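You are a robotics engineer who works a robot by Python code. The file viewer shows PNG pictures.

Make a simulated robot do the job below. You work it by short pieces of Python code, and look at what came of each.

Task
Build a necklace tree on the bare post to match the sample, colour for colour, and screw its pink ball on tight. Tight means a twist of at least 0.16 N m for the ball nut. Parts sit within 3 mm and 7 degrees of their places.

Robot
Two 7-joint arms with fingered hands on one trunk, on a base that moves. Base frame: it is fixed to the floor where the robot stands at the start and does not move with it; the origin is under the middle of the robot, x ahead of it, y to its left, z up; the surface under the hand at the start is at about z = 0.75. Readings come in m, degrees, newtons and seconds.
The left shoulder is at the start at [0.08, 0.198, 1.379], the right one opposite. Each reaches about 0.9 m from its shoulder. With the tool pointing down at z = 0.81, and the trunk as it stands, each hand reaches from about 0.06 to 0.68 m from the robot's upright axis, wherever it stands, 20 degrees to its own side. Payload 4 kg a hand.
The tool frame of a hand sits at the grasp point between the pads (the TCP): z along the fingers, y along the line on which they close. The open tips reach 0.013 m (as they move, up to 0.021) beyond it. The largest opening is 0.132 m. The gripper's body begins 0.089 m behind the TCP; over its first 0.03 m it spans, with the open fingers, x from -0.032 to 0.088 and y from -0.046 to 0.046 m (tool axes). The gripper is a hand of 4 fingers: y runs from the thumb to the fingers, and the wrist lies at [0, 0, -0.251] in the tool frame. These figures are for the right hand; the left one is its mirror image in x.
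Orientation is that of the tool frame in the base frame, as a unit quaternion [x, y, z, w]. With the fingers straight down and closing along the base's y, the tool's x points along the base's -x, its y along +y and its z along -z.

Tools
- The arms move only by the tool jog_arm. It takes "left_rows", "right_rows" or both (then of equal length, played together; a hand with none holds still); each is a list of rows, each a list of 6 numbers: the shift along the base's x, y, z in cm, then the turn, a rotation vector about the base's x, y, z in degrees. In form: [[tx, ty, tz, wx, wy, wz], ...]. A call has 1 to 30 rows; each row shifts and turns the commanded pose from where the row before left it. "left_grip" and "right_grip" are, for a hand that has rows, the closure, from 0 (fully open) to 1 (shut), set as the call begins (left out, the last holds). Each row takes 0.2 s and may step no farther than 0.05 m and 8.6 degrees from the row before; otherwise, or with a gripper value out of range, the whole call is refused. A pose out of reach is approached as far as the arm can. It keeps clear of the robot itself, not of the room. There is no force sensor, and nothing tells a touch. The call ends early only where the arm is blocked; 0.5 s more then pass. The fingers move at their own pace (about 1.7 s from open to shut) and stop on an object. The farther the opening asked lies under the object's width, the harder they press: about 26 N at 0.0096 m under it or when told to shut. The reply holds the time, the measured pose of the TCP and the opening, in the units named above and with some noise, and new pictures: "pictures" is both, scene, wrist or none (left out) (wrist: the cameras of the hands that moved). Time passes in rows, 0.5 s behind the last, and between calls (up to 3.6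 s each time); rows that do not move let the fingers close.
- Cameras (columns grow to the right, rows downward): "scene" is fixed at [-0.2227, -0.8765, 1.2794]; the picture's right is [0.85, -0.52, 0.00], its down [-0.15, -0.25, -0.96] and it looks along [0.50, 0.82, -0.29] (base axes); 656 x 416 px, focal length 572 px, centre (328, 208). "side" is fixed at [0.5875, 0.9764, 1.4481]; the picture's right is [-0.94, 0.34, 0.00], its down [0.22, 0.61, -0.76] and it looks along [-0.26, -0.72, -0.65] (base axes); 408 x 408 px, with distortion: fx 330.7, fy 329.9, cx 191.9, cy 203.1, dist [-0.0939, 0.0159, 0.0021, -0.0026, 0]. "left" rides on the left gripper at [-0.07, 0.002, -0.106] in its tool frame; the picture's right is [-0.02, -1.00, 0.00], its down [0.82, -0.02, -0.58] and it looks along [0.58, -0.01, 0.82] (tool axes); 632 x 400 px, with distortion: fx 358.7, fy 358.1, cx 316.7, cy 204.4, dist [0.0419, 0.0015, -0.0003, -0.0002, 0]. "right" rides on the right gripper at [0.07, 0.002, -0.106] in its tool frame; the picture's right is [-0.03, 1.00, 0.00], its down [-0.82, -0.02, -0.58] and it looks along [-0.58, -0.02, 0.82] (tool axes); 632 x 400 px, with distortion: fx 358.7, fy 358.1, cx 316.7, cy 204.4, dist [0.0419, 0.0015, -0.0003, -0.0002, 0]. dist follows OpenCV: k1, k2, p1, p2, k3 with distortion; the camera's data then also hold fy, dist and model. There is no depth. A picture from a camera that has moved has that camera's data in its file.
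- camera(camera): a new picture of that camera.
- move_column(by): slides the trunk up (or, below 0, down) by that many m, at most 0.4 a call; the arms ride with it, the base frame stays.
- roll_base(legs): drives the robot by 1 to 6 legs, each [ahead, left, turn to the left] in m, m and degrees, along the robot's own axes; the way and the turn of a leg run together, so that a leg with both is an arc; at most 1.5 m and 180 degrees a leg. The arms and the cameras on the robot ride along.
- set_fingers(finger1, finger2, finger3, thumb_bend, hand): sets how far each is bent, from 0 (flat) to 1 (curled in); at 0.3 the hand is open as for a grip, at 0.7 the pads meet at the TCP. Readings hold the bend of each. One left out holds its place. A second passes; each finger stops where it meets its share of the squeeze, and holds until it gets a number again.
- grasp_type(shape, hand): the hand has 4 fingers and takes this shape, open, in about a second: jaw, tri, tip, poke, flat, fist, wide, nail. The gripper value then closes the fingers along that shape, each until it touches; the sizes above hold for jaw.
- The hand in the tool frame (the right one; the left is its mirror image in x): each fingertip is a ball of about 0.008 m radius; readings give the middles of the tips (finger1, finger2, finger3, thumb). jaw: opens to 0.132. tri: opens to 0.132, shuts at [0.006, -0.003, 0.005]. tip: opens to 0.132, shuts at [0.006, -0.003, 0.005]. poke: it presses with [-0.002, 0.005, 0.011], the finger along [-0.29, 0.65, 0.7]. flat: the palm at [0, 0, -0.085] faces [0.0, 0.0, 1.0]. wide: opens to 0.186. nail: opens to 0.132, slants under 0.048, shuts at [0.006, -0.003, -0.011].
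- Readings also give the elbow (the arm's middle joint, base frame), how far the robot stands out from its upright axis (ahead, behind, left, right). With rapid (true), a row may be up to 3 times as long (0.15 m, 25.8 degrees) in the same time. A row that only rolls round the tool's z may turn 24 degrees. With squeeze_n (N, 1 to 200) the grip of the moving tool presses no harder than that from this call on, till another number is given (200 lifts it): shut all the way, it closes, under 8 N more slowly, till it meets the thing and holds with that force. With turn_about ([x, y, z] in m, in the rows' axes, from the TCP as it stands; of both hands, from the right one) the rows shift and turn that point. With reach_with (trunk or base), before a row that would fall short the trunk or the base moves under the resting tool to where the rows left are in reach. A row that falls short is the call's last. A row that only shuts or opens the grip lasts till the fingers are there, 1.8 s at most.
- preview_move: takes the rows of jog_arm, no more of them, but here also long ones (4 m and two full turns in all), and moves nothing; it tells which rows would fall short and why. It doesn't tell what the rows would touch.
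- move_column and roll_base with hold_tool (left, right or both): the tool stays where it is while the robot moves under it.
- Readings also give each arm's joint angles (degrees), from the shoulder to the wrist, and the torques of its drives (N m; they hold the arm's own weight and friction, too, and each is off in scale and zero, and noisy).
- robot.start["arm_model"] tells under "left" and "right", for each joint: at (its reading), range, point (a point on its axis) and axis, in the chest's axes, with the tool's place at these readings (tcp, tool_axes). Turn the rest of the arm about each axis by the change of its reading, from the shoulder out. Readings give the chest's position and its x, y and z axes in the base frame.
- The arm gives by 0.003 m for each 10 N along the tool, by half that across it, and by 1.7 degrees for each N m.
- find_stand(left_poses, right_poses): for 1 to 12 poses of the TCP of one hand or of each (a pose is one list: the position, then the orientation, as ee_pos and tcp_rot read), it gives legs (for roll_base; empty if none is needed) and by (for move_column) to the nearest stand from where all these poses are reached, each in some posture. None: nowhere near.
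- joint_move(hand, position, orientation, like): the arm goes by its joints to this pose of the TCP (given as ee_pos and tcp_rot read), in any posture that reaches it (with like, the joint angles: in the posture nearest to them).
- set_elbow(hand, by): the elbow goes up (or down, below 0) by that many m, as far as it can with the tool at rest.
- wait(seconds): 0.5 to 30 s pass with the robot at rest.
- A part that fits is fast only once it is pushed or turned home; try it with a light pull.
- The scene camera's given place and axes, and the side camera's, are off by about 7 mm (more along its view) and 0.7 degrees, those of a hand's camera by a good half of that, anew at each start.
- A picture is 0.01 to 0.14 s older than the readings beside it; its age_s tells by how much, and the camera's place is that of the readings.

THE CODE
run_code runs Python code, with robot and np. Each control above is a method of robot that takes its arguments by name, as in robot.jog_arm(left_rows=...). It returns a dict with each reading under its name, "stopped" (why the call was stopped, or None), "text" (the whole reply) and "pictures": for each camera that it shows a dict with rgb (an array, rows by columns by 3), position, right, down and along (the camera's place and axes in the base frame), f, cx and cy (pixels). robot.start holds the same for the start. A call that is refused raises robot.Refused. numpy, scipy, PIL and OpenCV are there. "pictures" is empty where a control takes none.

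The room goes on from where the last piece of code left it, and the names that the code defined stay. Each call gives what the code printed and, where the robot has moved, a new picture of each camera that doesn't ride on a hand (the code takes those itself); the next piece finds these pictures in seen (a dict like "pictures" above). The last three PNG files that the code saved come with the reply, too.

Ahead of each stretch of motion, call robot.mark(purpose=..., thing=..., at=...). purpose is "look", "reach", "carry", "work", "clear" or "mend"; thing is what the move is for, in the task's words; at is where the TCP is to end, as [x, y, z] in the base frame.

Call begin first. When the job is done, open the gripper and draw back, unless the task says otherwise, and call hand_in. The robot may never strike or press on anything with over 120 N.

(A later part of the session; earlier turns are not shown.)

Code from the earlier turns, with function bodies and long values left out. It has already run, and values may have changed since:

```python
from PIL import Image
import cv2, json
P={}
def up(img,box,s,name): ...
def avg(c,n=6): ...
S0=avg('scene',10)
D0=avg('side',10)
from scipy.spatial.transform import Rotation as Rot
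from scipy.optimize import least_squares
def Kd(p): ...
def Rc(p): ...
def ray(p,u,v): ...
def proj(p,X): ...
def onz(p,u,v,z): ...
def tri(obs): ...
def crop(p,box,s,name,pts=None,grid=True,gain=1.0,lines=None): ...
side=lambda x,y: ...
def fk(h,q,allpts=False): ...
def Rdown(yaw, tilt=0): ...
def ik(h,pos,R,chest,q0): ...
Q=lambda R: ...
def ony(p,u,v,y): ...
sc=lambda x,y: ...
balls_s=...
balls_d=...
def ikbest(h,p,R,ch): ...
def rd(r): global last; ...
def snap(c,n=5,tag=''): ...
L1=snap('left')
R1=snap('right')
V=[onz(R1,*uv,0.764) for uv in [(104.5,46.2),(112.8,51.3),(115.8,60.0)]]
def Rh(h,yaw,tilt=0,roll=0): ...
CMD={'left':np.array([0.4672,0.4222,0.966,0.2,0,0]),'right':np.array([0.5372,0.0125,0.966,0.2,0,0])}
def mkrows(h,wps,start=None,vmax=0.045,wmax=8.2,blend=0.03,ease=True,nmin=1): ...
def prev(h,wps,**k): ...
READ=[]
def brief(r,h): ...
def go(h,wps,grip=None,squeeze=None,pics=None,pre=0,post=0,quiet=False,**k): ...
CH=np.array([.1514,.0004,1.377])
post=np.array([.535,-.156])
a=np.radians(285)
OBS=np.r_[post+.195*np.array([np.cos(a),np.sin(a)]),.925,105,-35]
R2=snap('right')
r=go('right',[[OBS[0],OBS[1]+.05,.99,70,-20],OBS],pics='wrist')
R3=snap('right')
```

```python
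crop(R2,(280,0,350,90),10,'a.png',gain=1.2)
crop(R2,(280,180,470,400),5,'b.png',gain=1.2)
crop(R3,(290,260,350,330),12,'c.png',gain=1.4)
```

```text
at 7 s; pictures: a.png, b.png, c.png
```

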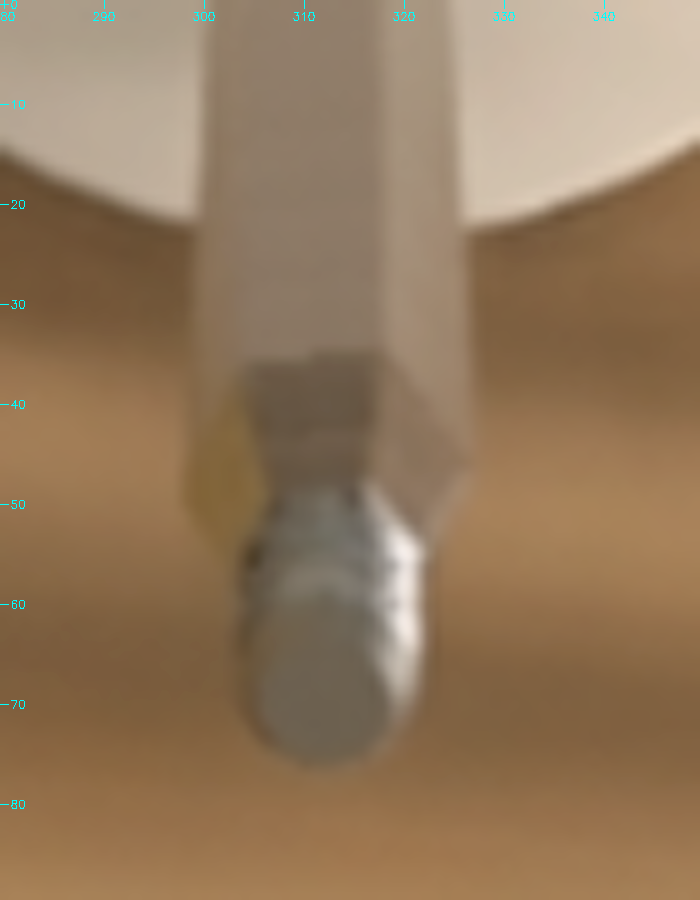

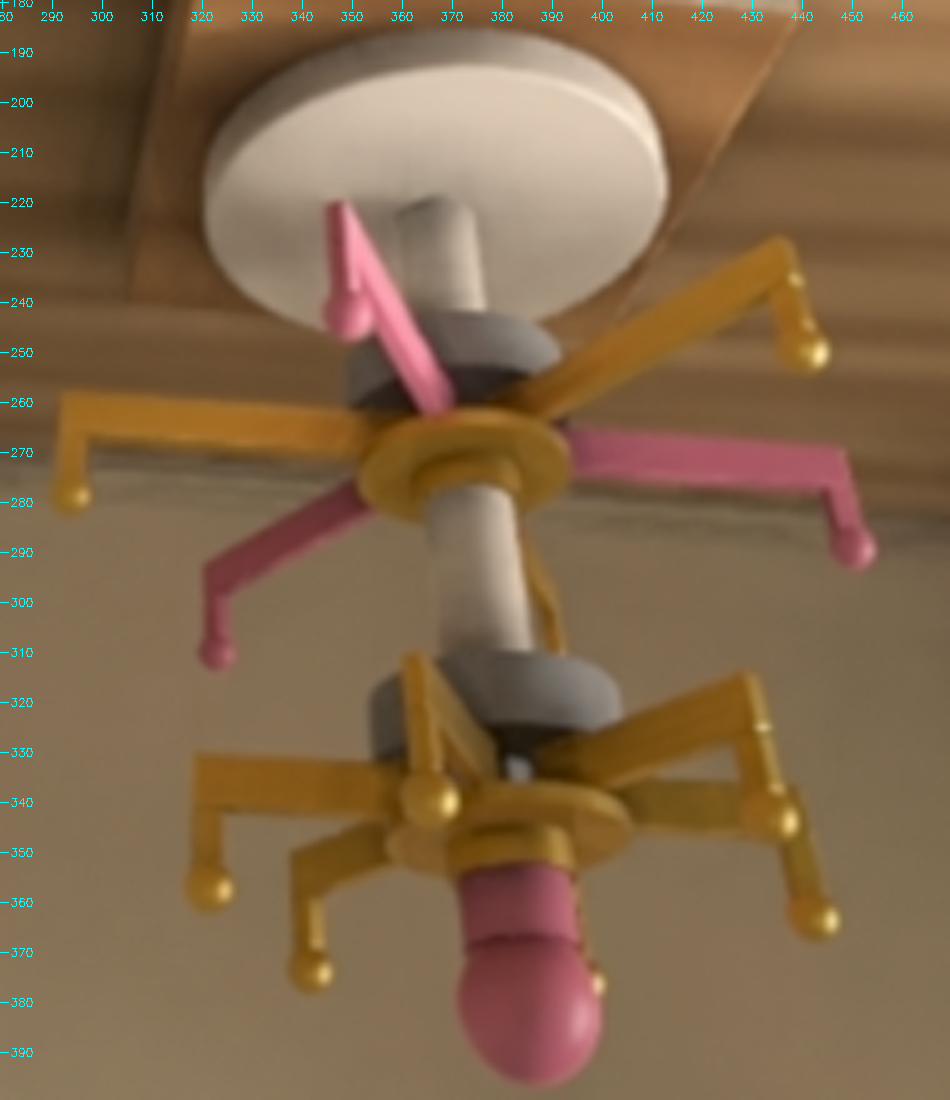

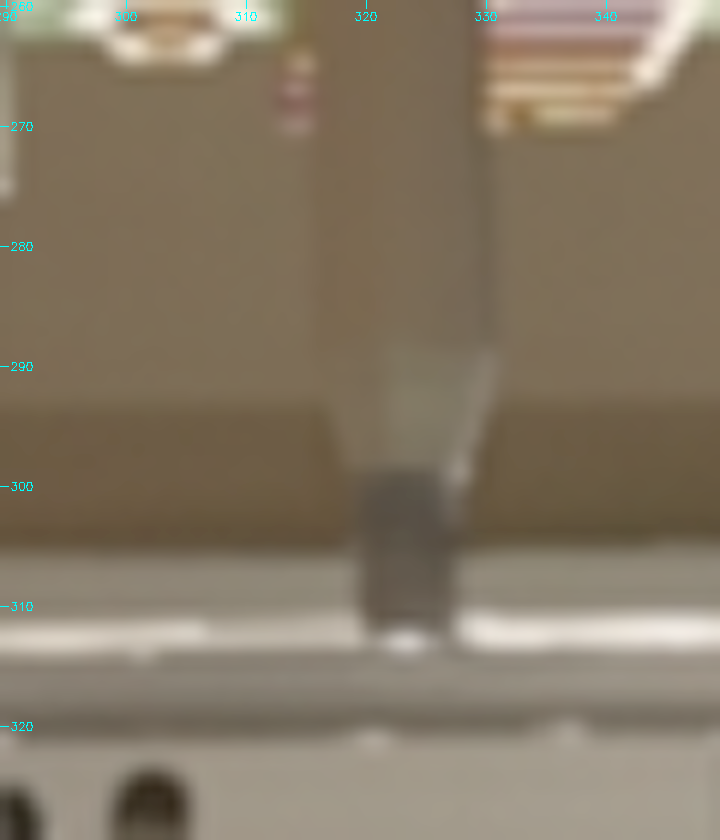

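```python
from scipy.ndimage import map_coordinates, gaussian_filter
P['left']['cam']='left';P['right']['cam']='right';S0['cam']='scene';D0['cam']='side'
L0=P['left'];R0=P['right']
CAL={c:np.zeros(6) for c in ('left','right','scene','side')}   # rotvec(deg), trans(mm) in camera axes
def campose(p,cal=None):
    c=(CAL[p['cam']] if cal is None else cal)
    if '_R' not in p:
        U,_,Vt=np.linalg.svd(Rc(p)); p['_R']=(U@Vt).T
    R=p['_R']
    return R@Rot.from_rotvec(np.radians(c[:3])).as_matrix(), p['position']+R@c[3:6]/1000
def pj(p,X,cal=None):
    R,t=campose(p,cal); Xc=(np.atleast_2d(X)-t)@R
    x=Xc[:,0]/Xc[:,2];y=Xc[:,1]/Xc[:,2]
    d=p.get('dist',np.zeros(5)); r2=x*x+y*y; k=1+d[0]*r2+d[1]*r2*r2
    xd=x*k+2*d[2]*x*y+d[3]*(r2+2*x*x); yd=y*k+d[2]*(r2+2*y*y)+2*d[3]*x*y
    return np.c_[p['f']*xd+p['cx'],p.get('fy',p['f'])*yd+p['cy']]
def ry(p,u,v):
    K,d=Kd(p); n=cv2.undistortPoints(np.array([[[u,v]]],float),K,d)[0,0]
    R,t=campose(p); r=R@np.array([n[0],n[1],1.]); return t,r/np.linalg.norm(r)
def oz(p,u,v,z):
    t,r=ry(p,u,v); return t+r*(z-t[2])/r[2]
def tr(obs):
    A=np.zeros((3,3));b=np.zeros(3)
    for p,u,v in obs:
        t,r=ry(p,u,v);M=np.eye(3)-np.outer(r,r);A+=M;b+=M@t
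    X=np.linalg.solve(A,b)
    X=least_squares(lambda X:np.concatenate([pj(p,X)[0]-[u,v] for p,u,v in obs]),X,x_scale=1e-3).x
    return X,np.round([pj(p,X)[0]-[u,v] for p,u,v in obs],1).tolist()
r2=lambda x,y:(280+(x+.5)/5-.5,180+(y+.5)/5-.5)
r1=lambda x,y:(230+(x+.5)/6-.5,290+(y+.5)/6-.5)
s9=lambda x,y:(460+(x+.5)/9-.5,145+(y+.5)/9-.5)
h2=lambda x,y:((x+.5)/2-.5,(y+.5)/2-.5)
d8=lambda x,y:((x+.5)/8-.5,100+(y+.5)/8-.5)
PT={}
PT['foot']=[(S0,478,308.8),(D0,103.8,155.8),(R0,160,207.5),(R1,106.5,55.5),(R3,320,114.5)]
PT['top']=[(S0,484.2,215.7),(R2,312.2,67.5),(R3,323.5,313.2)]
PT['sp1']=[(R1,*r1(190,336)),(R2,*r2(350,315)),(S0,*s9(463,636))]
PT['sg1']=[(R1,*r1(896,235)),(R2,*r2(804,352)),(S0,*s9(112,553)),(D0,*d8(376,553))]
PT['sp2']=[(R1,*r1(1302,540)),(R2,*r2(853,548)),(S0,*s9(140,452))]
PT['sp3']=[(R2,*r2(216,653)),(S0,*s9(803,503))]
PT['sg3']=[(R2,*r2(70,497)),(S0,*s9(826,610))]
PT['su1']=[(R2,*r2(432,800)),(S0,*s9(497,248)),(D0,*d8(184,272))]
PT['su2']=[(R2,*r2(772,819)),(S0,*s9(256,208)),(D0,*d8(218,348))]
PT['su3']=[(R2,*r2(814,918)),(S0,*s9(266,154))]
PT['su5']=[(R2,*r2(311,973)),(S0,*s9(727,183))]
PT['su6']=[(R2,*r2(210,888)),(S0,*s9(742,238))]
PT['sball']=[(R2,*r2(530,1008)),(S0,*s9(507,117))]
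PT['plA']=[(R0,*h2(761,617)),(R1,*h2(778,448)),(R2,*h2(874,336)),(R3,*h2(312,352))]
PT['plB']=[(R0,*h2(764,651)),(R1,*h2(785,479)),(R2,*h2(879,365)),(R3,*h2(317,395)),(S0,460.5,246.3)]
PT['plC']=[(R0,*h2(535,685)),(R1,*h2(505,528)),(R2,*h2(638,340)),(S0,520.3,264.5)]
PT['slvA']=[(S0,259.8,198),(D0,*side(442,815)),(L1,*h2(58,196)),(R3,*h2(574,553))]
PT['slvB']=[(S0,282.3,193),(D0,*side(232,935)),(R3,*h2(518,553))]
PT['hubF']=[(S0,290.7,209),(D0,*side(200,830))]
PT['hubN']=[(S0,291.3,223.5),(D0,*side(260,527)),(L1,263.5,72.8)]
PT['cap1']=[(S0,244.6,213),(D0,*side(566,820))]
PT['cap2']=[(S0,276.7,217),(D0,*side(333,695)),(L1,159.2,72)]
PT['ball']=[(S0,308,233.2),(D0,*side(216,325)),(L1,*h2(802,193)),(R3,*h2(611,494))]
bl1={2:(332,420),3:(388,348),4:(475,332),5:(565,319),6:(656,303),7:(757,353),8:(849,271),9:(950,255),10:(1042,313)}
bl0={0:(25,115),1:(128,96),2:(235,74)}
for i in range(12):
    o=[(S0,*sc(*balls_s[i])),(D0,*side(*balls_d[i]))]
    if i in bl1:o.append((L1,*h2(*bl1[i])))
    if i in bl0:o.append((L0,*h2(*bl0[i])))
    if i==11:o.append((R0,*h2(1207,166)))
    PT['b%d'%i]=o
for k,o in PT.items(): print(k,*tr(o))
```

```text
foot [ 0.5354 -0.1589  0.7634] [[-9.6, 1.0], [0.4, 1.1], [-0.1, -0.8], [-3.4, 0.3], [-5.9, -0.7]]
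top [ 0.5318 -0.1566  0.9557] [[-10.6, 0.2], [-2.2, -0.1], [-2.3, 0.5]]
sp1 [ 0.7473 -0.0401  0.886 ] [[0.9, 0.6], [-4.3, 0.9], [-7.7, 1.4]]
sg1 [0.722  0.0582 0.889 ] [[-0.3, 0.8], [-3.0, 0.5], [-8.3, 0.1], [-0.2, 0.9]]
sp2 [0.802  0.1279 0.8866] [[0.2, 0.6], [-3.8, 0.8], [-7.8, 0.7]]
sp3 [0.9681 0.0174 0.8664] [[-1.1, 2.4], [-2.4, 3.6]]
sg3 [ 0.8766 -0.0602  0.8707] [[-1.4, 2.5], [-3.1, 3.9]]
su1 [ 0.7717 -0.0172  0.9788] [[-3.3, 1.3], [-8.0, 0.8], [-1.4, 1.6]]
su2 [0.7542 0.048  0.9803] [[-3.3, 1.1], [-8.2, -0.1], [-0.5, 0.8]]
su3 [0.9571 0.2161 0.9295] [[-1.1, 2.3], [-2.6, 3.6]]
su5 [0.9595 0.0427 0.9585] [[-0.1, 1.0], [-0.5, 2.0]]
su6 [ 0.8948 -0.013   0.9599] [[-0.3, 1.5], [-1.1, 3.0]]
sball [0.9258 0.0926 0.9713] [[-0.1, 1.1], [-0.6, 2.2]]
plA [0.7244 0.0909 0.7452] [[1.5, -1.8], [0.5, -1.2], [-3.7, -0.6], [-1.0, 3.7]]
plB [0.7197 0.0862 0.7787] [[0.5, -0.1], [-1.8, -0.7], [-1.6, -0.4], [-3.6, 1.9], [-8.7, 0.2]]
plC [ 0.7631 -0.0682  0.7711] [[0.5, -0.8], [-0.2, 1.2], [-3.6, 1.9], [-7.1, 2.3]]
slvA [0.4381 0.6308 0.8067] [[-6.0, 1.4], [-1.1, -2.7], [-0.3, -0.7], [-2.3, -0.7]]
slvB [0.5237 0.6511 0.8059] [[-5.6, 1.0], [-1.6, -1.4], [-3.4, -0.4]]
hubF [0.5238 0.5899 0.7713] [[-4.6, 0.8], [-3.4, -0.6]]
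hubN [0.455  0.4629 0.7761] [[-6.2, 0.1], [-1.1, -2.1], [0.3, -1.4]]
cap1 [0.3943 0.6341 0.7709] [[-4.4, -0.1], [-3.4, 0.0]]
cap2 [0.4511 0.5475 0.7709] [[-6.3, 0.6], [-1.0, -2.6], [-0.0, -1.5]]
ball [0.4408 0.3511 0.7818] [[-8.0, 1.0], [-1.0, -1.3], [1.0, -0.9], [-2.8, 0.3]]
b0 [0.3188 0.6344 0.7986] [[-6.1, 2.4], [-2.2, -2.5], [-0.5, -0.8]]
b1 [0.3273 0.5957 0.8004] [[-6.2, 1.6], [-2.0, -2.3], [-0.3, -1.0]]
b2 [0.336  0.5564 0.803 ] [[-6.0, 0.6], [-2.2, -2.5], [0.3, -0.9], [-0.5, -0.3]]
b3 [0.3767 0.5241 0.8045] [[-5.3, -0.0], [-1.9, -2.5], [-0.2, -1.3]]
b4 [0.3856 0.4863 0.8045] [[-5.1, 0.2], [-2.1, -2.5], [-0.2, -1.2]]
b5 [0.3932 0.4479 0.8049] [[-5.1, -0.0], [-1.8, -2.4], [-0.0, -1.2]]
b6 [0.4022 0.4099 0.8058] [[-5.3, -0.5], [-1.6, -1.7], [0.3, -1.2]]
b7 [0.3791 0.3652 0.8049] [[-5.2, -0.3], [-2.1, -2.2], [0.2, -1.3]]
b8 [0.4178 0.3333 0.8047] [[-5.8, -0.0], [-1.7, -1.9], [0.4, -1.3]]
b9 [0.4253 0.2949 0.8042] [[-6.0, -0.0], [-1.0, -1.4], [0.6, -1.4]]
b10 [0.401  0.2501 0.8041] [[-6.2, 0.0], [-1.0, -2.3], [0.6, -1.7]]
b11 [0.4067 0.2143 0.8041] [[-8.1, 0.1], [0.2, -0.8], [-1.0, 1.7]]
at 7 s; pictures: none, as the robot has not moved
```

```python
def BA(PT,cams=('left','right','scene','side'),verbose=True):
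    keys=list(PT); X0=np.array([tr(PT[k])[0] for k in keys])
    pri={'left':(.3,2.5),'right':(.3,2.5),'scene':(.5,5),'side':(.5,5)}
    def f(x):
        cal=dict(CAL); res=[]
        for i,c in enumerate(cams):
            cal[c]=x[6*i:6*i+6]; res+=[cal[c][:3]/pri[c][0],cal[c][3:]/pri[c][1]]
        X=x[6*len(cams):].reshape(-1,3)/1000
        for k,Xk in zip(keys,X):
            for p,u,v in PT[k]: res.append((pj(p,Xk,cal[p['cam']])[0]-[u,v])/0.5)
        return np.concatenate(res)
    x0=np.r_[np.concatenate([CAL[c] for c in cams]),X0.ravel()*1000]
    s=least_squares(f,x0,loss='soft_l1')
    cov=np.linalg.inv(s.jac.T@s.jac)
    for i,c in enumerate(cams):
        CAL[c]=s.x[6*i:6*i+6].copy(); print(c,CAL[c].round(2),'+-',np.sqrt(np.diag(cov))[6*i:6*i+6].round(2))
    out={}
    for k in keys:
        X,e=tr(PT[k]); out[k]=X
        if verbose: print(k,X,e)
    return out
W=BA(PT)
```

```text
left [ 0.12 -0.02 -0.25 -0.51  1.76  1.96] +- [0.27 0.24 0.18 1.87 1.74 2.24]
right [ 0.14 -0.09 -0.5  -4.37  1.12  1.28] +- [0.11 0.11 0.09 0.99 1.74 1.1 ]
scene [-0.12 -0.62 -0.14 -2.85 -0.11  1.7 ] +- [0.14 0.14 0.13 3.48 3.34 2.43]
side [ 0.12 -0.07 -0.31  0.29 -1.12  9.35] +- [0.23 0.2  0.24 3.5  3.87 3.27]
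foot [ 0.5363 -0.1614  0.7662] [[-0.2, -0.3], [-0.1, 0.4], [1.1, 0.1], [-0.9, -0.2], [-0.4, -0.3]]
top [ 0.5348 -0.1599  0.9552] [[0.2, -0.1], [0.0, 0.1], [0.2, -0.2]]
sp1 [ 0.7412 -0.0433  0.8894] [[-0.0, -0.2], [-0.1, 0.3], [-0.1, 0.0]]
sg1 [0.7194 0.0541 0.8893] [[0.0, -0.1], [-0.0, -0.0], [0.1, -0.2], [-0.1, -0.1]]
sp2 [0.7944 0.1217 0.8884] [[-0.0, -0.1], [-0.1, 0.3], [-0.3, 0.1]]
sp3 [ 0.9104 -0.0076  0.8889] [[-0.0, 0.0], [-0.1, 0.1]]
sg3 [ 0.8368 -0.0745  0.8893] [[0.0, -0.1], [0.1, -0.1]]
su1 [ 0.7654 -0.0213  0.9794] [[-0.0, 0.1], [-0.1, 0.3], [0.0, -0.0]]
su2 [0.7509 0.0447 0.9792] [[-0.0, -0.1], [-0.0, -0.2], [-0.0, 0.0]]
su3 [0.8014 0.0901 0.9787] [[0.0, -0.0], [0.1, -0.1]]
su5 [0.8801 0.0038 0.9789] [[0.0, -0.1], [0.1, -0.3]]
su6 [ 0.8314 -0.041   0.9785] [[-0.0, 0.0], [-0.0, 0.0]]
sball [0.8218 0.0281 0.9979] [[0.0, -0.0], [0.0, -0.0]]
plA [0.7256 0.0862 0.7448] [[1.0, -0.4], [0.7, 0.1], [-2.8, -0.1], [1.2, 0.9]]
plB [0.7194 0.0824 0.7786] [[0.6, 0.7], [-0.7, -0.3], [0.5, -0.3], [-0.3, -0.3], [-0.0, 0.0]]
plC [ 0.7562 -0.0709  0.7765] [[-0.0, -0.1], [-0.4, -0.1], [0.5, 0.7], [0.1, 0.7]]
slvA [0.435  0.6313 0.807 ] [[0.2, 0.1], [0.2, -0.2], [-0.1, -0.0], [0.0, -0.2]]
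slvB [0.5178 0.6496 0.8066] [[0.0, -0.1], [0.1, -0.0], [-0.1, -0.1]]
hubF [0.5139 0.5884 0.7717] [[-0.2, 0.0], [-0.1, -0.0]]
hubN [0.4514 0.4643 0.7739] [[-0.4, -0.4], [0.1, 0.3], [0.2, -0.1]]
cap1 [0.3837 0.6294 0.7693] [[0.1, 0.0], [0.1, -0.0]]
cap2 [0.4475 0.5489 0.7698] [[-0.4, -0.3], [0.3, -0.0], [0.1, -0.2]]
ball [0.4386 0.3525 0.7808] [[-1.8, 0.1], [-0.3, 0.4], [0.4, -0.4], [0.0, 0.5]]
b0 [0.3157 0.6345 0.7996] [[0.1, 0.7], [-0.4, -0.2], [-0.2, 0.1]]
b1 [0.3241 0.5963 0.8008] [[-0.1, 0.1], [-0.3, -0.0], [-0.0, 0.0]]
b2 [0.3329 0.5574 0.8022] [[0.1, -0.5], [-0.5, -0.1], [-0.1, -0.5], [-0.0, 0.5]]
b3 [0.3719 0.5255 0.8018] [[0.1, -0.3], [0.3, 0.2], [0.1, -0.1]]
b4 [0.3807 0.4875 0.8012] [[0.3, 0.1], [-0.0, 0.1], [-0.0, 0.1]]
b5 [0.3884 0.4489 0.8013] [[0.3, 0.1], [0.2, -0.0], [-0.0, 0.1]]
b6 [0.3976 0.4106 0.8021] [[0.3, -0.2], [0.2, 0.5], [0.1, 0.1]]
b7 [0.374  0.3653 0.8009] [[0.3, 0.3], [-0.2, -0.2], [-0.1, 0.1]]
b8 [0.414  0.3335 0.8015] [[0.1, 0.2], [-0.3, -0.1], [-0.1, 0.1]]
b9 [0.422  0.2952 0.8017] [[0.0, -0.1], [0.2, 0.1], [0.0, -0.0]]
b10 [0.3976 0.2501 0.8015] [[-0.1, 0.1], [0.2, -1.0], [-0.1, -0.2]]
b11 [0.4053 0.2094 0.8018] [[-0.3, 0.6], [0.3, -0.4], [0.1, 0.2]]
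at 7 s; pictures: none, as the robot has not moved
```

```python
robot.mark(purpose="reach",thing="white sleeve",at=[0.435,0.631,0.80])
r=rd(robot.grasp_type(shape='tri',hand='left')); print(r['text'])
L2=snap('left'); crop(L2,(0,0,632,400),2,'a.png',gain=1.3)
```

```text
time_s: 8.2
left_ee_pos: [0.4659, 0.4215, 0.9657]
left_tcp_rot: [-0.002, 1.0, 0.0, -0.001]
left_gripper_width: 0.1319
left_shape: tri
left_bend: [0.3, 0.3, 0.3, 0.3]
left_fingertips: [[-0.0173, 0.074, 0.0051], [0.0176, 0.0738, 0.0046], [0.0177, -0.0737, 0.005], [-0.0186, -0.0736, 0.0048]]
left_joint angles: [43.0, -37.0, 75.3, 74.7, 60.6, -148.5, 107.6]
left_joint torques: [0.26, 5.3, 9.32, 5.24, 0.05, -0.03, -0.03]
left_elbow: [0.2509, 0.2205, 1.1291]
right_ee_pos: [0.5837, -0.3441, 0.9245]
right_tcp_rot: [0.757, -0.58, -0.239, -0.182]
right_gripper_width: 0.1318
right_shape: jaw
right_bend: [0.3, 0.3, 0.3, 0.3]
right_fingertips: [[0.0182, 0.0747, 0.0051], [-0.0179, 0.0735, 0.0046], [-0.0181, -0.0748, 0.0052], [0.018, -0.0739, 0.0049]]
right_joint angles: [36.4, 4.3, 63.3, 20.2, 139.0, 153.0, -110.8]
right_joint torques: [-0.53, 13.44, 11.89, 5.68, 0.35, 0.41, -0.02]
right_elbow: [0.3749, -0.3031, 1.1753]
trunk travel left (down, up): [-0.785, 0.055]
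robot x, y, heading: [0.1487, -0.0, 0.3]
stands out: [0.526, 0.275, 0.503, 0.546]
chest position: [0.1503, -0.0007, 1.3759]
chest axes: [[1.0, 0.0037, -0.0016], [-0.0037, 1.0, 0.0003], [0.0016, -0.0003, 1.0]]
at 8 s; pictures: scene, side, a.png
```

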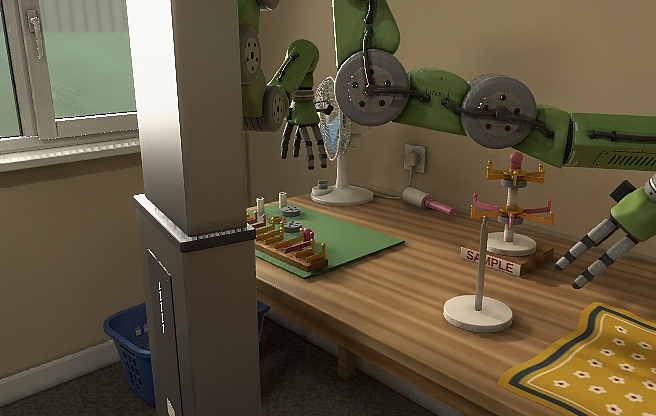

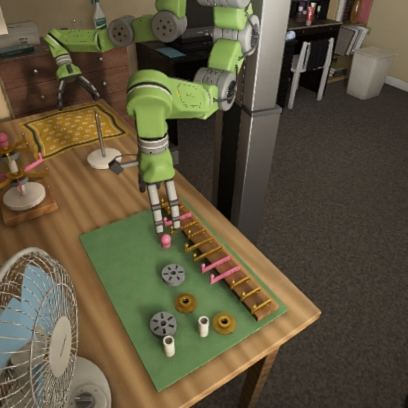

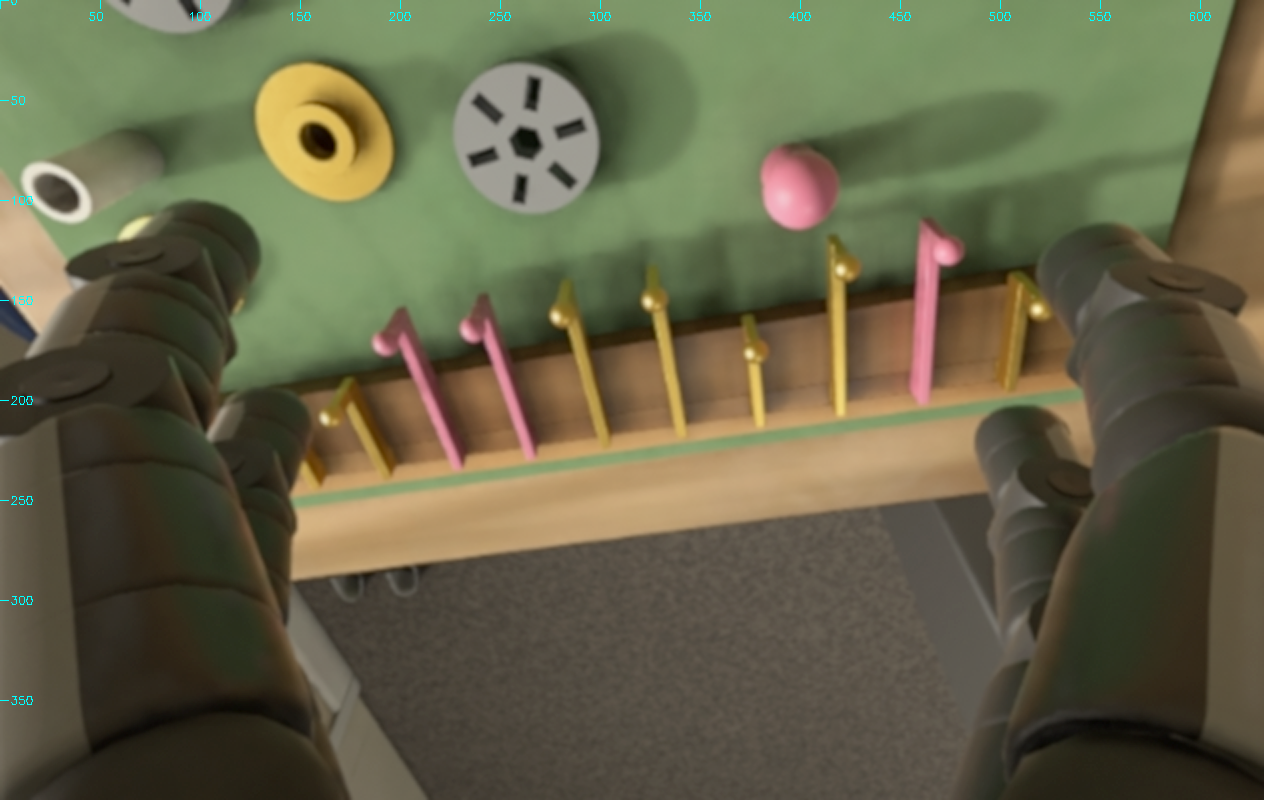

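```python
for p in (L1,L2): print(p['position'],p['right'],p['down'],p['along'],pj(p,W['hubN']),pj(p,W['b9']))
def shift(a,b,box):
    x0,y0,x1,y1=box
    A=cv2.cvtColor(a['rgb'],cv2.COLOR_RGB2GRAY).astype(np.float32)[y0:y1,x0:x1];B=cv2.cvtColor(b['rgb'],cv2.COLOR_RGB2GRAY).astype(np.float32)[y0:y1,x0:x1]
    return cv2.findTransformECC(A,B,np.eye(2,3,dtype=np.float32),cv2.MOTION_TRANSLATION)[1][:,2]
print(shift(L1,L2,(235,45,290,100)),shift(L1,L2,(450,105,490,150)))
R3b=snap('right'); print(R3b['position'],R3['position'],pj(R3,W['foot']),pj(R3b,W['foot']),shift(R3,R3b,(250,50,390,150)))
```

```text
[0.5371 0.4236 1.0722] [ 0.0289 -0.9996  0.0017] [-0.8134 -0.0226  0.5812] [-0.5809 -0.0182 -0.8138] [[263.6567  72.697 ]] [[474.7887 127.2275]]
[0.5358 0.4235 1.0719] [ 0.0281 -0.9996 -0.0005] [-0.8154 -0.0232  0.5785] [-0.5783 -0.0159 -0.8157] [[264.3674  72.5213]] [[476.1889 127.1133]]
[-0.843  -1.7941] [-0.8492 -1.6893]
[ 0.6114 -0.4591  0.9703] [ 0.6111 -0.459   0.9702] [[319.5937 114.2394]] [[320.2183 114.6917]] [0.7534 0.3595]
at 8 s; pictures: none, as the robot has not moved
```

```python
for k,o in PT.items():
    PT[k]=[(L2,u-.85,v-1.75) if p is L1 else (p,u,v) for p,u,v in o]
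    if len(o)>2: PT[k]=[x for x in PT[k] if x[0] is not R1] 
PT.pop('plA'); PT['ball']=[x for x in PT['ball'] if x[0] is not S0]
W=BA(PT,verbose=False)
for k in ('foot','top','slvA','slvB','hubF','hubN','cap1','cap2','ball'): print(k,*tr(PT[k]))
def pose(pt,yaw,tilt,off,h='left',roll=0):
    return np.r_[np.array(pt)-Rh(h,yaw,tilt,roll)@np.array(off),yaw,tilt,roll]
OFFL=np.array([.018,0,.008])
pk=np.r_[W['slvB'][:2],.793]
post=np.array([.5355,-.1605])
wp=[pose(pk+[-.02,-.035,.09],55,52,OFFL),pose(pk,60,58,OFFL),pose(pk+[0,-.02,.1],58,58,OFFL),pose([.6,.25,1.02],10,58,OFFL),pose([*post,1.02],-35,58,OFFL),pose([*post,.805],-35,58,OFFL)]
for w in wp: print(w.round(3),ikbest('left',w[:3],Rh('left',*w[3:]),CH)[0].round())
prev('left',wp)
```

```text
left [ 0.16 -0.01 -0.2  -1.25  3.28  0.56] +- [0.3  0.24 0.18 2.01 2.02 1.97]
right [ 0.16 -0.16 -0.36 -3.19  0.98  0.68] +- [0.12 0.13 0.13 1.07 1.78 1.21]
scene [-0.11 -0.61 -0.18 -3.97  0.41  0.53] +- [0.14 0.15 0.13 3.7  3.49 2.45]
side [ 0.13 -0.   -0.31  0.21  0.55  5.25] +- [0.22 0.2  0.26 3.57 3.81 3.18]
foot [ 0.5353 -0.162   0.7662] [[-0.1, -0.2], [0.1, 0.0], [-0.1, -0.2], [-0.2, -0.1]]
top [ 0.534  -0.1591  0.9551] [[-0.1, -0.2], [-0.0, 0.1], [0.1, -0.1]]
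slvA [0.4351 0.6344 0.8063] [[0.1, -0.0], [0.2, -0.1], [-0.0, -0.1], [0.1, -0.1]]
slvB [0.5183 0.6524 0.8056] [[0.1, -0.1], [0.1, -0.0], [-0.1, -0.1]]
hubF [0.5142 0.5911 0.7708] [[-0.2, 0.0], [-0.1, -0.0]]
hubN [0.4516 0.4665 0.7729] [[-0.4, -0.3], [0.0, 0.3], [0.1, -0.1]]
cap1 [0.3836 0.6322 0.7682] [[0.1, 0.0], [0.1, -0.0]]
cap2 [0.4478 0.5515 0.7689] [[-0.4, -0.4], [0.2, 0.0], [0.1, -0.2]]
ball [0.4381 0.3542 0.7793] [[-0.2, 0.5], [0.1, 0.0], [0.1, 0.2]]
[ 0.501  0.621  0.902 55.    52.     0.   ] [ 59. -27.  42.  79.  17. -48.  97.]
[ 0.52   0.655  0.813 60.    58.     0.   ] [  56.  -21.   71.    8.  -95.   -4. -171.]
[ 0.52   0.635  0.913 58.    58.     0.   ] [ 55. -23.  36.  80.   7. -40. 105.]
[ 0.603  0.25   1.04  10.    58.     0.   ] [  6. -51.  37. 124.  12. -62. 112.]
[  0.538  -0.162   1.04  -35.     58.      0.   ] [-61. -29.  39. 106.  -4. -74. 137.]
[  0.538  -0.162   0.825 -35.     58.      0.   ] [ -61.  -40.   80.   20.  -73.  -25. -171.]
37 rows; left hand would fall short: row 16, 17, 18, 19, 20, 21, 22, 23, 24, 25, 26, 27, 28, 29, 30 (row 16: the arm would meet the robot's body; short by 0.078 m and 9.0 degrees; another posture of the arm reaches the last pose; with reach_with the robot looks for a place from which the rows are in reach)
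left fingertips at the last pose, as now bent (base frame): [[0.59, -0.11, 0.837], [0.574, -0.099, 0.807], [0.489, -0.221, 0.807], [0.505, -0.232, 0.837]]
at 8 s; pictures: scene, side
```

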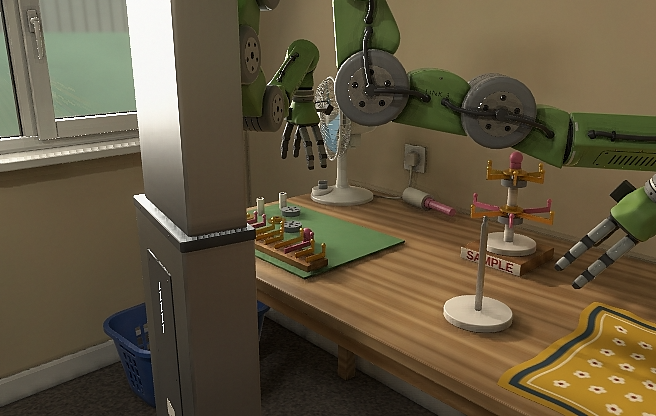

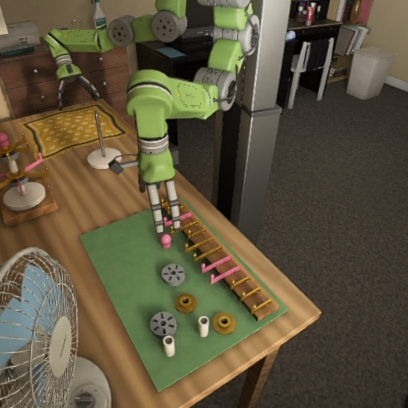

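```python
pk=np.r_[W['slvA'][:2],.792]
wp=[pose(pk+[-.01,-.015,.085],30,55,OFFL),pose(pk,30,58,OFFL),pose(pk+[0,0,.08],28,58,OFFL),pose([.64,.30,.97],-20,58,OFFL),pose([.61,.02,1.02],-55,58,OFFL),pose([*post,1.02],-75,58,OFFL),pose([*post,.805],-75,58,OFFL)]
for w in wp: print(w.round(3),ikbest('left',w[:3],Rh('left',*w[3:]),CH)[0].round())
prev('left',wp)
```

```text
[ 0.428  0.621  0.896 30.    55.     0.   ] [ 86. -27.  49.  67.  71. -73.  40.]
[ 0.437  0.636  0.812 30.    58.     0.   ] [ 86. -14.  35.  51.  79. -61.  18.]
[ 0.438  0.636  0.892 28.    58.     0.   ] [ 87. -22.  47.  61.  76. -72.  34.]
[  0.643   0.299   0.99  -20.     58.      0.   ] [ 39. -41.  57.  86.  75. -85.  51.]
[  0.612   0.018   1.04  -55.     58.      0.   ] [ -1. -63.  87.  74.  71. -77.  50.]
[  0.536  -0.163   1.04  -75.     58.      0.   ] [-32. -54.  88.  65.  62. -69.  56.]
[  0.536  -0.163   0.825 -75.     58.      0.   ] [-32. -34.  77.  18.  86. -43.   3.]
36 rows; every row is in reach
left fingertips at the last pose, as now bent (base frame): [[0.609, -0.158, 0.837], [0.604, -0.14, 0.807], [0.461, -0.178, 0.807], [0.466, -0.197, 0.837]]
at 8 s; pictures: scene, side
```

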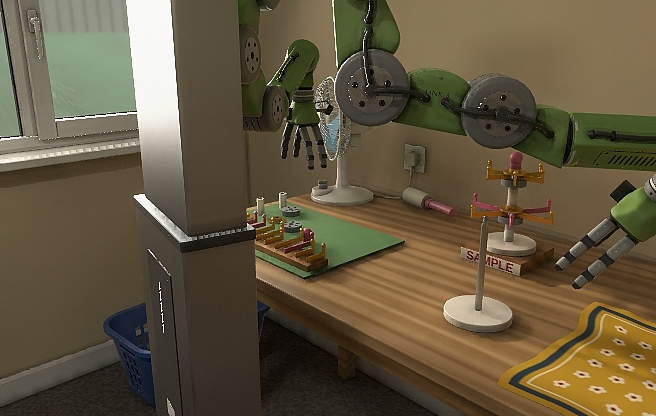

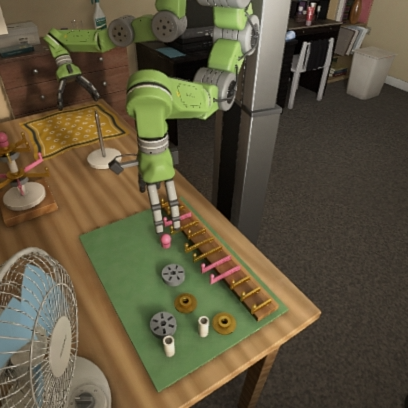

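```python
robot.mark(purpose="reach",thing="white sleeve",at=[float(x) for x in wp[1][:3]])
r=go('left',[wp[0]],grip=0.58)
print(r['left_fingertips'],r['left_bend'])
```

```text
left t 10.6 pos [0.4267, 0.621, 0.8968] cmd [ 0.4283  0.6213  0.8963 30.     55.      0.    ] w 0.0548 q [86.0, -21.0, 34.6, 78.7, 70.2, -75.9, 44.4] stop None
[[-0.0176, 0.0345, 0.0047], [0.0182, 0.0351, 0.0051], [0.0179, -0.0353, 0.0041], [-0.0186, -0.035, 0.0051]] [0.53, 0.53, 0.53, 0.53]
at 11 s; pictures: scene, side
```

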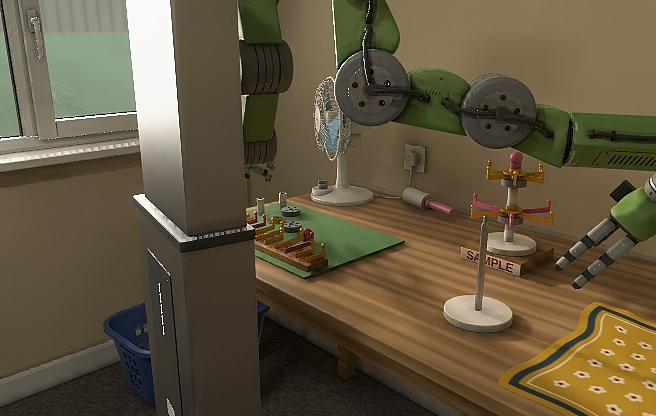

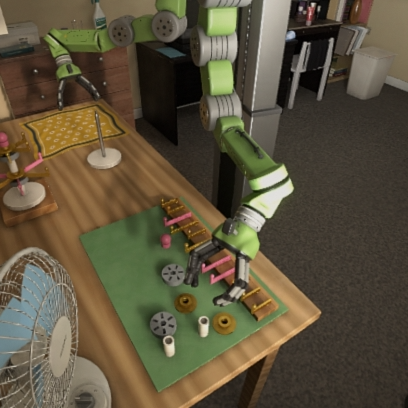

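```python
L3=snap('left')
print(L3['position'])
crop(L3,(0,0,632,400),2,'a.png',gain=1.2,pts=[pj(L3,W[k])[0] for k in ('slvA','slvB','hubF','cap1','cap2','hubN')])
```

```text
[0.3851 0.5982 1.0145]
at 11 s; pictures: a.png
```

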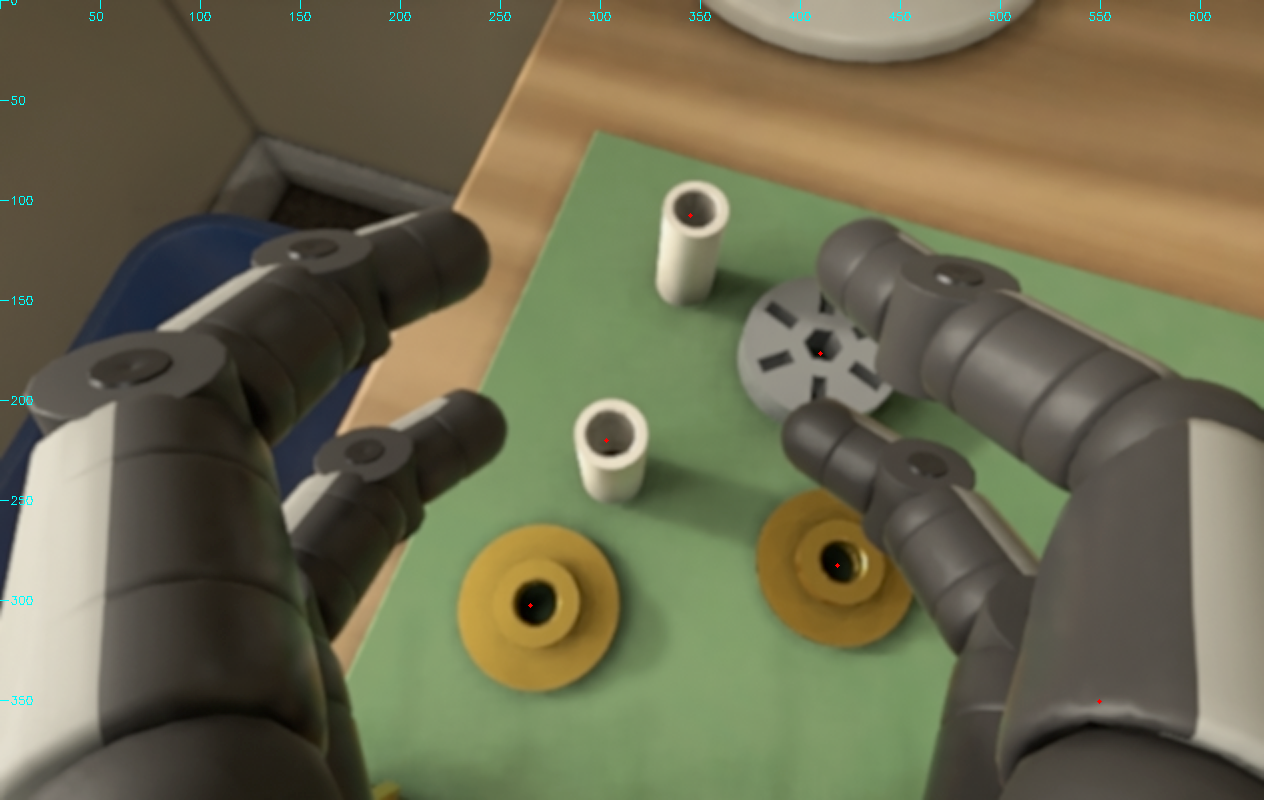

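```python
def getimg(p):
    if '_g' not in p: p['_g']=gaussian_filter((p['rgb']/255.)**1.0,(0.6,0.6,0))*255
    return p['_g']
def edges(p,uv,nrm,rng=3.,thr=4,pol=0):
    g=getimg(p); t=np.arange(-rng-1,rng+1.01,.25)
    U=uv[:,None,:]+nrm[:,None,:]*t[None,:,None]
    tan=np.c_[-nrm[:,1],nrm[:,0]]
    prof=0
    for s in (-.6,0,.6):
        V=U+s*tan[:,None,:]
        prof=prof+np.stack([map_coordinates(g[...,c],[V[...,1],V[...,0]],order=1,mode='nearest') for c in range(3)],-1)/3
    d=(prof[:,4:]-prof[:,:-4]); tt=t[2:-2]
    m=np.linalg.norm(d,axis=-1)/np.sqrt(3)
    if pol: m=m*(np.sign(d.sum(-1))==pol)
    off=np.zeros(len(uv));ok=np.zeros(len(uv),bool);st=np.zeros(len(uv))
    for i in range(len(uv)):
        w=m[i]*np.exp(-.5*(tt/(rng*1.2))**2); j=np.argmax(w)
        while 0<j<len(tt)-1 and m[i,j+1]>m[i,j]: j+=1
        while 0<j<len(tt)-1 and m[i,j-1]>m[i,j]: j-=1
        if j<2 or j>len(tt)-3 or m[i,j]<thr: continue
        a=max(j-4,0);b=min(j+5,len(tt)); ww=np.clip(m[i,a:b]-.7*m[i,j],0,None)
        off[i]=(ww*tt[a:b]).sum()/ww.sum(); ok[i]=True; st[i]=m[i,j]
    H,Wd=g.shape[:2]; ok&=(uv[:,0]>2)&(uv[:,0]<Wd-3)&(uv[:,1]>2)&(uv[:,1]<H-3)
    return off,ok,st
def circ(c,r,a0=0,a1=360,n=48):
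    a=np.radians(np.linspace(a0,a1,n)); return np.c_[c[0]+r*np.cos(a),c[1]+r*np.sin(a),np.full(n,c[2])]
def seg(a,b,n=8,m=.15):
    t=np.linspace(m,1-m,n)[:,None]; return np.array(a)*(1-t)+np.array(b)*t
def sph(p,c,r,a0=0,a1=360,n=36):
    R,t=campose(p); d=np.array(c)-t; D=np.linalg.norm(d); d/=D
    e1=R[:,0]-d*(R[:,0]@d); e1/=np.linalg.norm(e1); e2=np.cross(d,e1)
    a=np.radians(np.linspace(a0,a1,n))[:,None]
    return np.array(c)-d*r*r/D+r*np.sqrt(1-(r/D)**2)*(np.cos(a)*e1+np.sin(a)*e2)
def fit(model,x0,rngs=(4,2.5,1.5),prior=None,thr=4,scale=None,fs=.4,verbose=True):
    """model(x)->list of (picture, Nx3 curve[,pol])"""
    x=np.array(x0,float); x0=x.copy()
    for rng in rngs:
        M=[]
        for it in model(x):
            p,C=it[:2]; uv=pj(p,C); tg=np.gradient(uv,axis=0); tg/=np.linalg.norm(tg,axis=1)[:,None]+1e-12
            n=np.c_[tg[:,1],-tg[:,0]]; off,ok,st=edges(p,uv,n,rng,thr,it[2] if len(it)>2 else 0)
            M.append((uv+n*off[:,None],n,ok))
        def f(x):
            res=[((pj(it[0],it[1])-e)*n).sum(1)[ok] for it,(e,n,ok) in zip(model(x),M)]
            if prior is not None: res.append((x-x0)/np.array(prior)*.3)
            return np.concatenate(res)
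        s=least_squares(f,x,loss='cauchy',f_scale=fs,x_scale='jac',diff_step=None); x=s.x
    r=s.fun
    try: sd=np.sqrt(np.diag(np.linalg.inv(s.jac.T@s.jac)))*.3
    except: sd=x*np.nan
    if verbose: print('fit',x.round(2),'sd',sd.round(2),'n',len(r),'med',np.median(np.abs(r)).round(2),'inl',(np.abs(r)<.6).mean().round(2))
    return x
def show(p,model,x,name,s=6,m=15,gain=1.2,box=None,flip=False):
    L=[pj(p,it[1]) for it in model(x) if it[0] is p]; A=np.vstack(L)
    if box is None: box=(int(A[:,0].min()-m),int(A[:,1].min()-m),int(A[:,0].max()+m),int(A[:,1].max()+m))
    im=crop(p,box,s,None,lines=L,gain=gain,grid=not flip)
    if flip: im=np.ascontiguousarray(im[::-1,::-1])
    if name: Image.fromarray(im).save(name)
    return im
def ringfit(p,uv,z,radii,v=True):
    c=oz(p,*uv,z)*1000
    mdl=lambda x:[(p,circ([x[0]/1000,x[1]/1000,z],x[2+i]/1000)) for i in range(len(radii))]
    x=fit(mdl,np.r_[c[:2],radii],verbose=v)
    return tuple(pj(p,[x[0]/1000,x[1]/1000,z])[0])
def hubcurves(p,x,z,rim=True,slots=range(6),hexa=True,G=None):
    G=HG if G is None else G
    c=np.array([x[0]/1000,x[1]/1000,z]); out=[]
    if rim: out.append((p,circ(c,G[0]/1000)))
    for k in range(6):
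        a=np.radians(x[2]+60*k); e=np.array([np.cos(a),np.sin(a),0])/1000; n=np.array([-np.sin(a),np.cos(a),0])/1000
        if k in slots:
            q=[c+e*G[1]-n*G[3]/2,c+e*G[2]-n*G[3]/2,c+e*G[2]+n*G[3]/2,c+e*G[1]+n*G[3]/2]
            for i in range(4): out.append((p,seg(q[i],q[(i+1)%4],8 if i%2==0 else 3,.15 if i%2==0 else .3)))
        if hexa: out.append((p,seg(c+e*G[4]/2-n*G[4]*.2887,c+e*G[4]/2+n*G[4]*.2887,4,.25)))
    return out
HG=np.array([27,11.5,23.5,4.6,11.6])
o={}
o['slvA']=ringfit(L3,h2(611,434),.8063,[11,7.5]); o['slvB']=ringfit(L3,h2(695,209),.8056,[11,7.5])
o['cap1']=ringfit(L3,h2(536,602),.7682,[14,7.5]); o['cap2']=ringfit(L3,h2(841,561),.7689,[14,7.5])
print(o)
print(ringfit(L2,(28,95.5),.8063,[11,7.5]),ringfit(L2,(158.4,70.3),.7689,[14,7.5]))
c=oz(L2,262.7,71,.7729)*1000; d=oz(L2,266.5,46.3,.7729)*1000-c
mN=lambda x:hubcurves(L2,x,.7729,G=x[3:])
xN=fit(mN,np.r_[c[:2],np.degrees(np.arctan2(d[1],d[0])),HG]); show(L2,mN,xN,'a.png',s=8)
print(pj(L2,[xN[0]/1000,xN[1]/1000,.7729]))
c=oz(L3,410.5,172.5,.7708)*1000; d=oz(L3,387.5,181,.7708)*1000-c
mF=lambda x:hubcurves(L3,x,.7708,G=x[3:],slots=[0,1,5])
xF=fit(mF,np.r_[c[:2],np.degrees(np.arctan2(d[1],d[0])),HG]); show(L3,mF,xF,'b.png',s=8)
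print(pj(L3,[xF[0]/1000,xF[1]/1000,.7708]))
```

```text
fit [437.47 634.53  11.17   7.41] sd [0.04 0.04 0.05 0.04] n 93 med 0.22 inl 0.96
fit [521.29 652.31  11.23   7.36] sd [0.06 0.05 0.05 0.05] n 94 med 0.2 inl 0.88
fit [385.37 631.48  13.99   7.27] sd [0.04 0.05 0.06 0.04] n 77 med 0.18 inl 0.97
fit [449.72 551.15  14.04   7.06] sd [0.05 0.04 0.05 0.04] n 84 med 0.16 inl 0.96
{'slvA': (np.float64(304.6535793542952), np.float64(216.34195442397393)), 'slvB': (np.float64(347.19003474989734), np.float64(104.01687335308135)), 'cap1': (np.float64(267.36927404925734), np.float64(300.7282764267638)), 'cap2': (np.float64(420.1805643341023), np.float64(280.2369757850714))}
fit [434.86 634.37  11.01   7.3 ] sd [0.03 0.04 0.03 0.04] n 96 med 0.1 inl 1.0
fit [447.58 551.47  14.05   7.35] sd [0.05 0.06 0.11 0.04] n 70 med 0.12 inl 0.94
(np.float64(28.011740419755654), np.float64(96.24528910925763)) (np.float64(158.59297851494736), np.float64(70.31472396058973))
fit [451.41 466.6  -11.    29.02  12.88  24.9    5.    11.83] sd [0.02 0.03 0.08 0.04 0.06 0.06 0.05 0.1 ] n 204 med 0.08 inl 1.0
[[262.6601  71.1744]]
fit [517.79 591.6  141.09  29.46  12.99  25.44   5.27  12.22] sd [0.05 0.04 0.15 0.08 0.09 0.1  0.08 0.11] n 100 med 0.05 inl 0.98
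[[411.1147 172.0921]]
at 11 s; pictures: a.png, b.png
```

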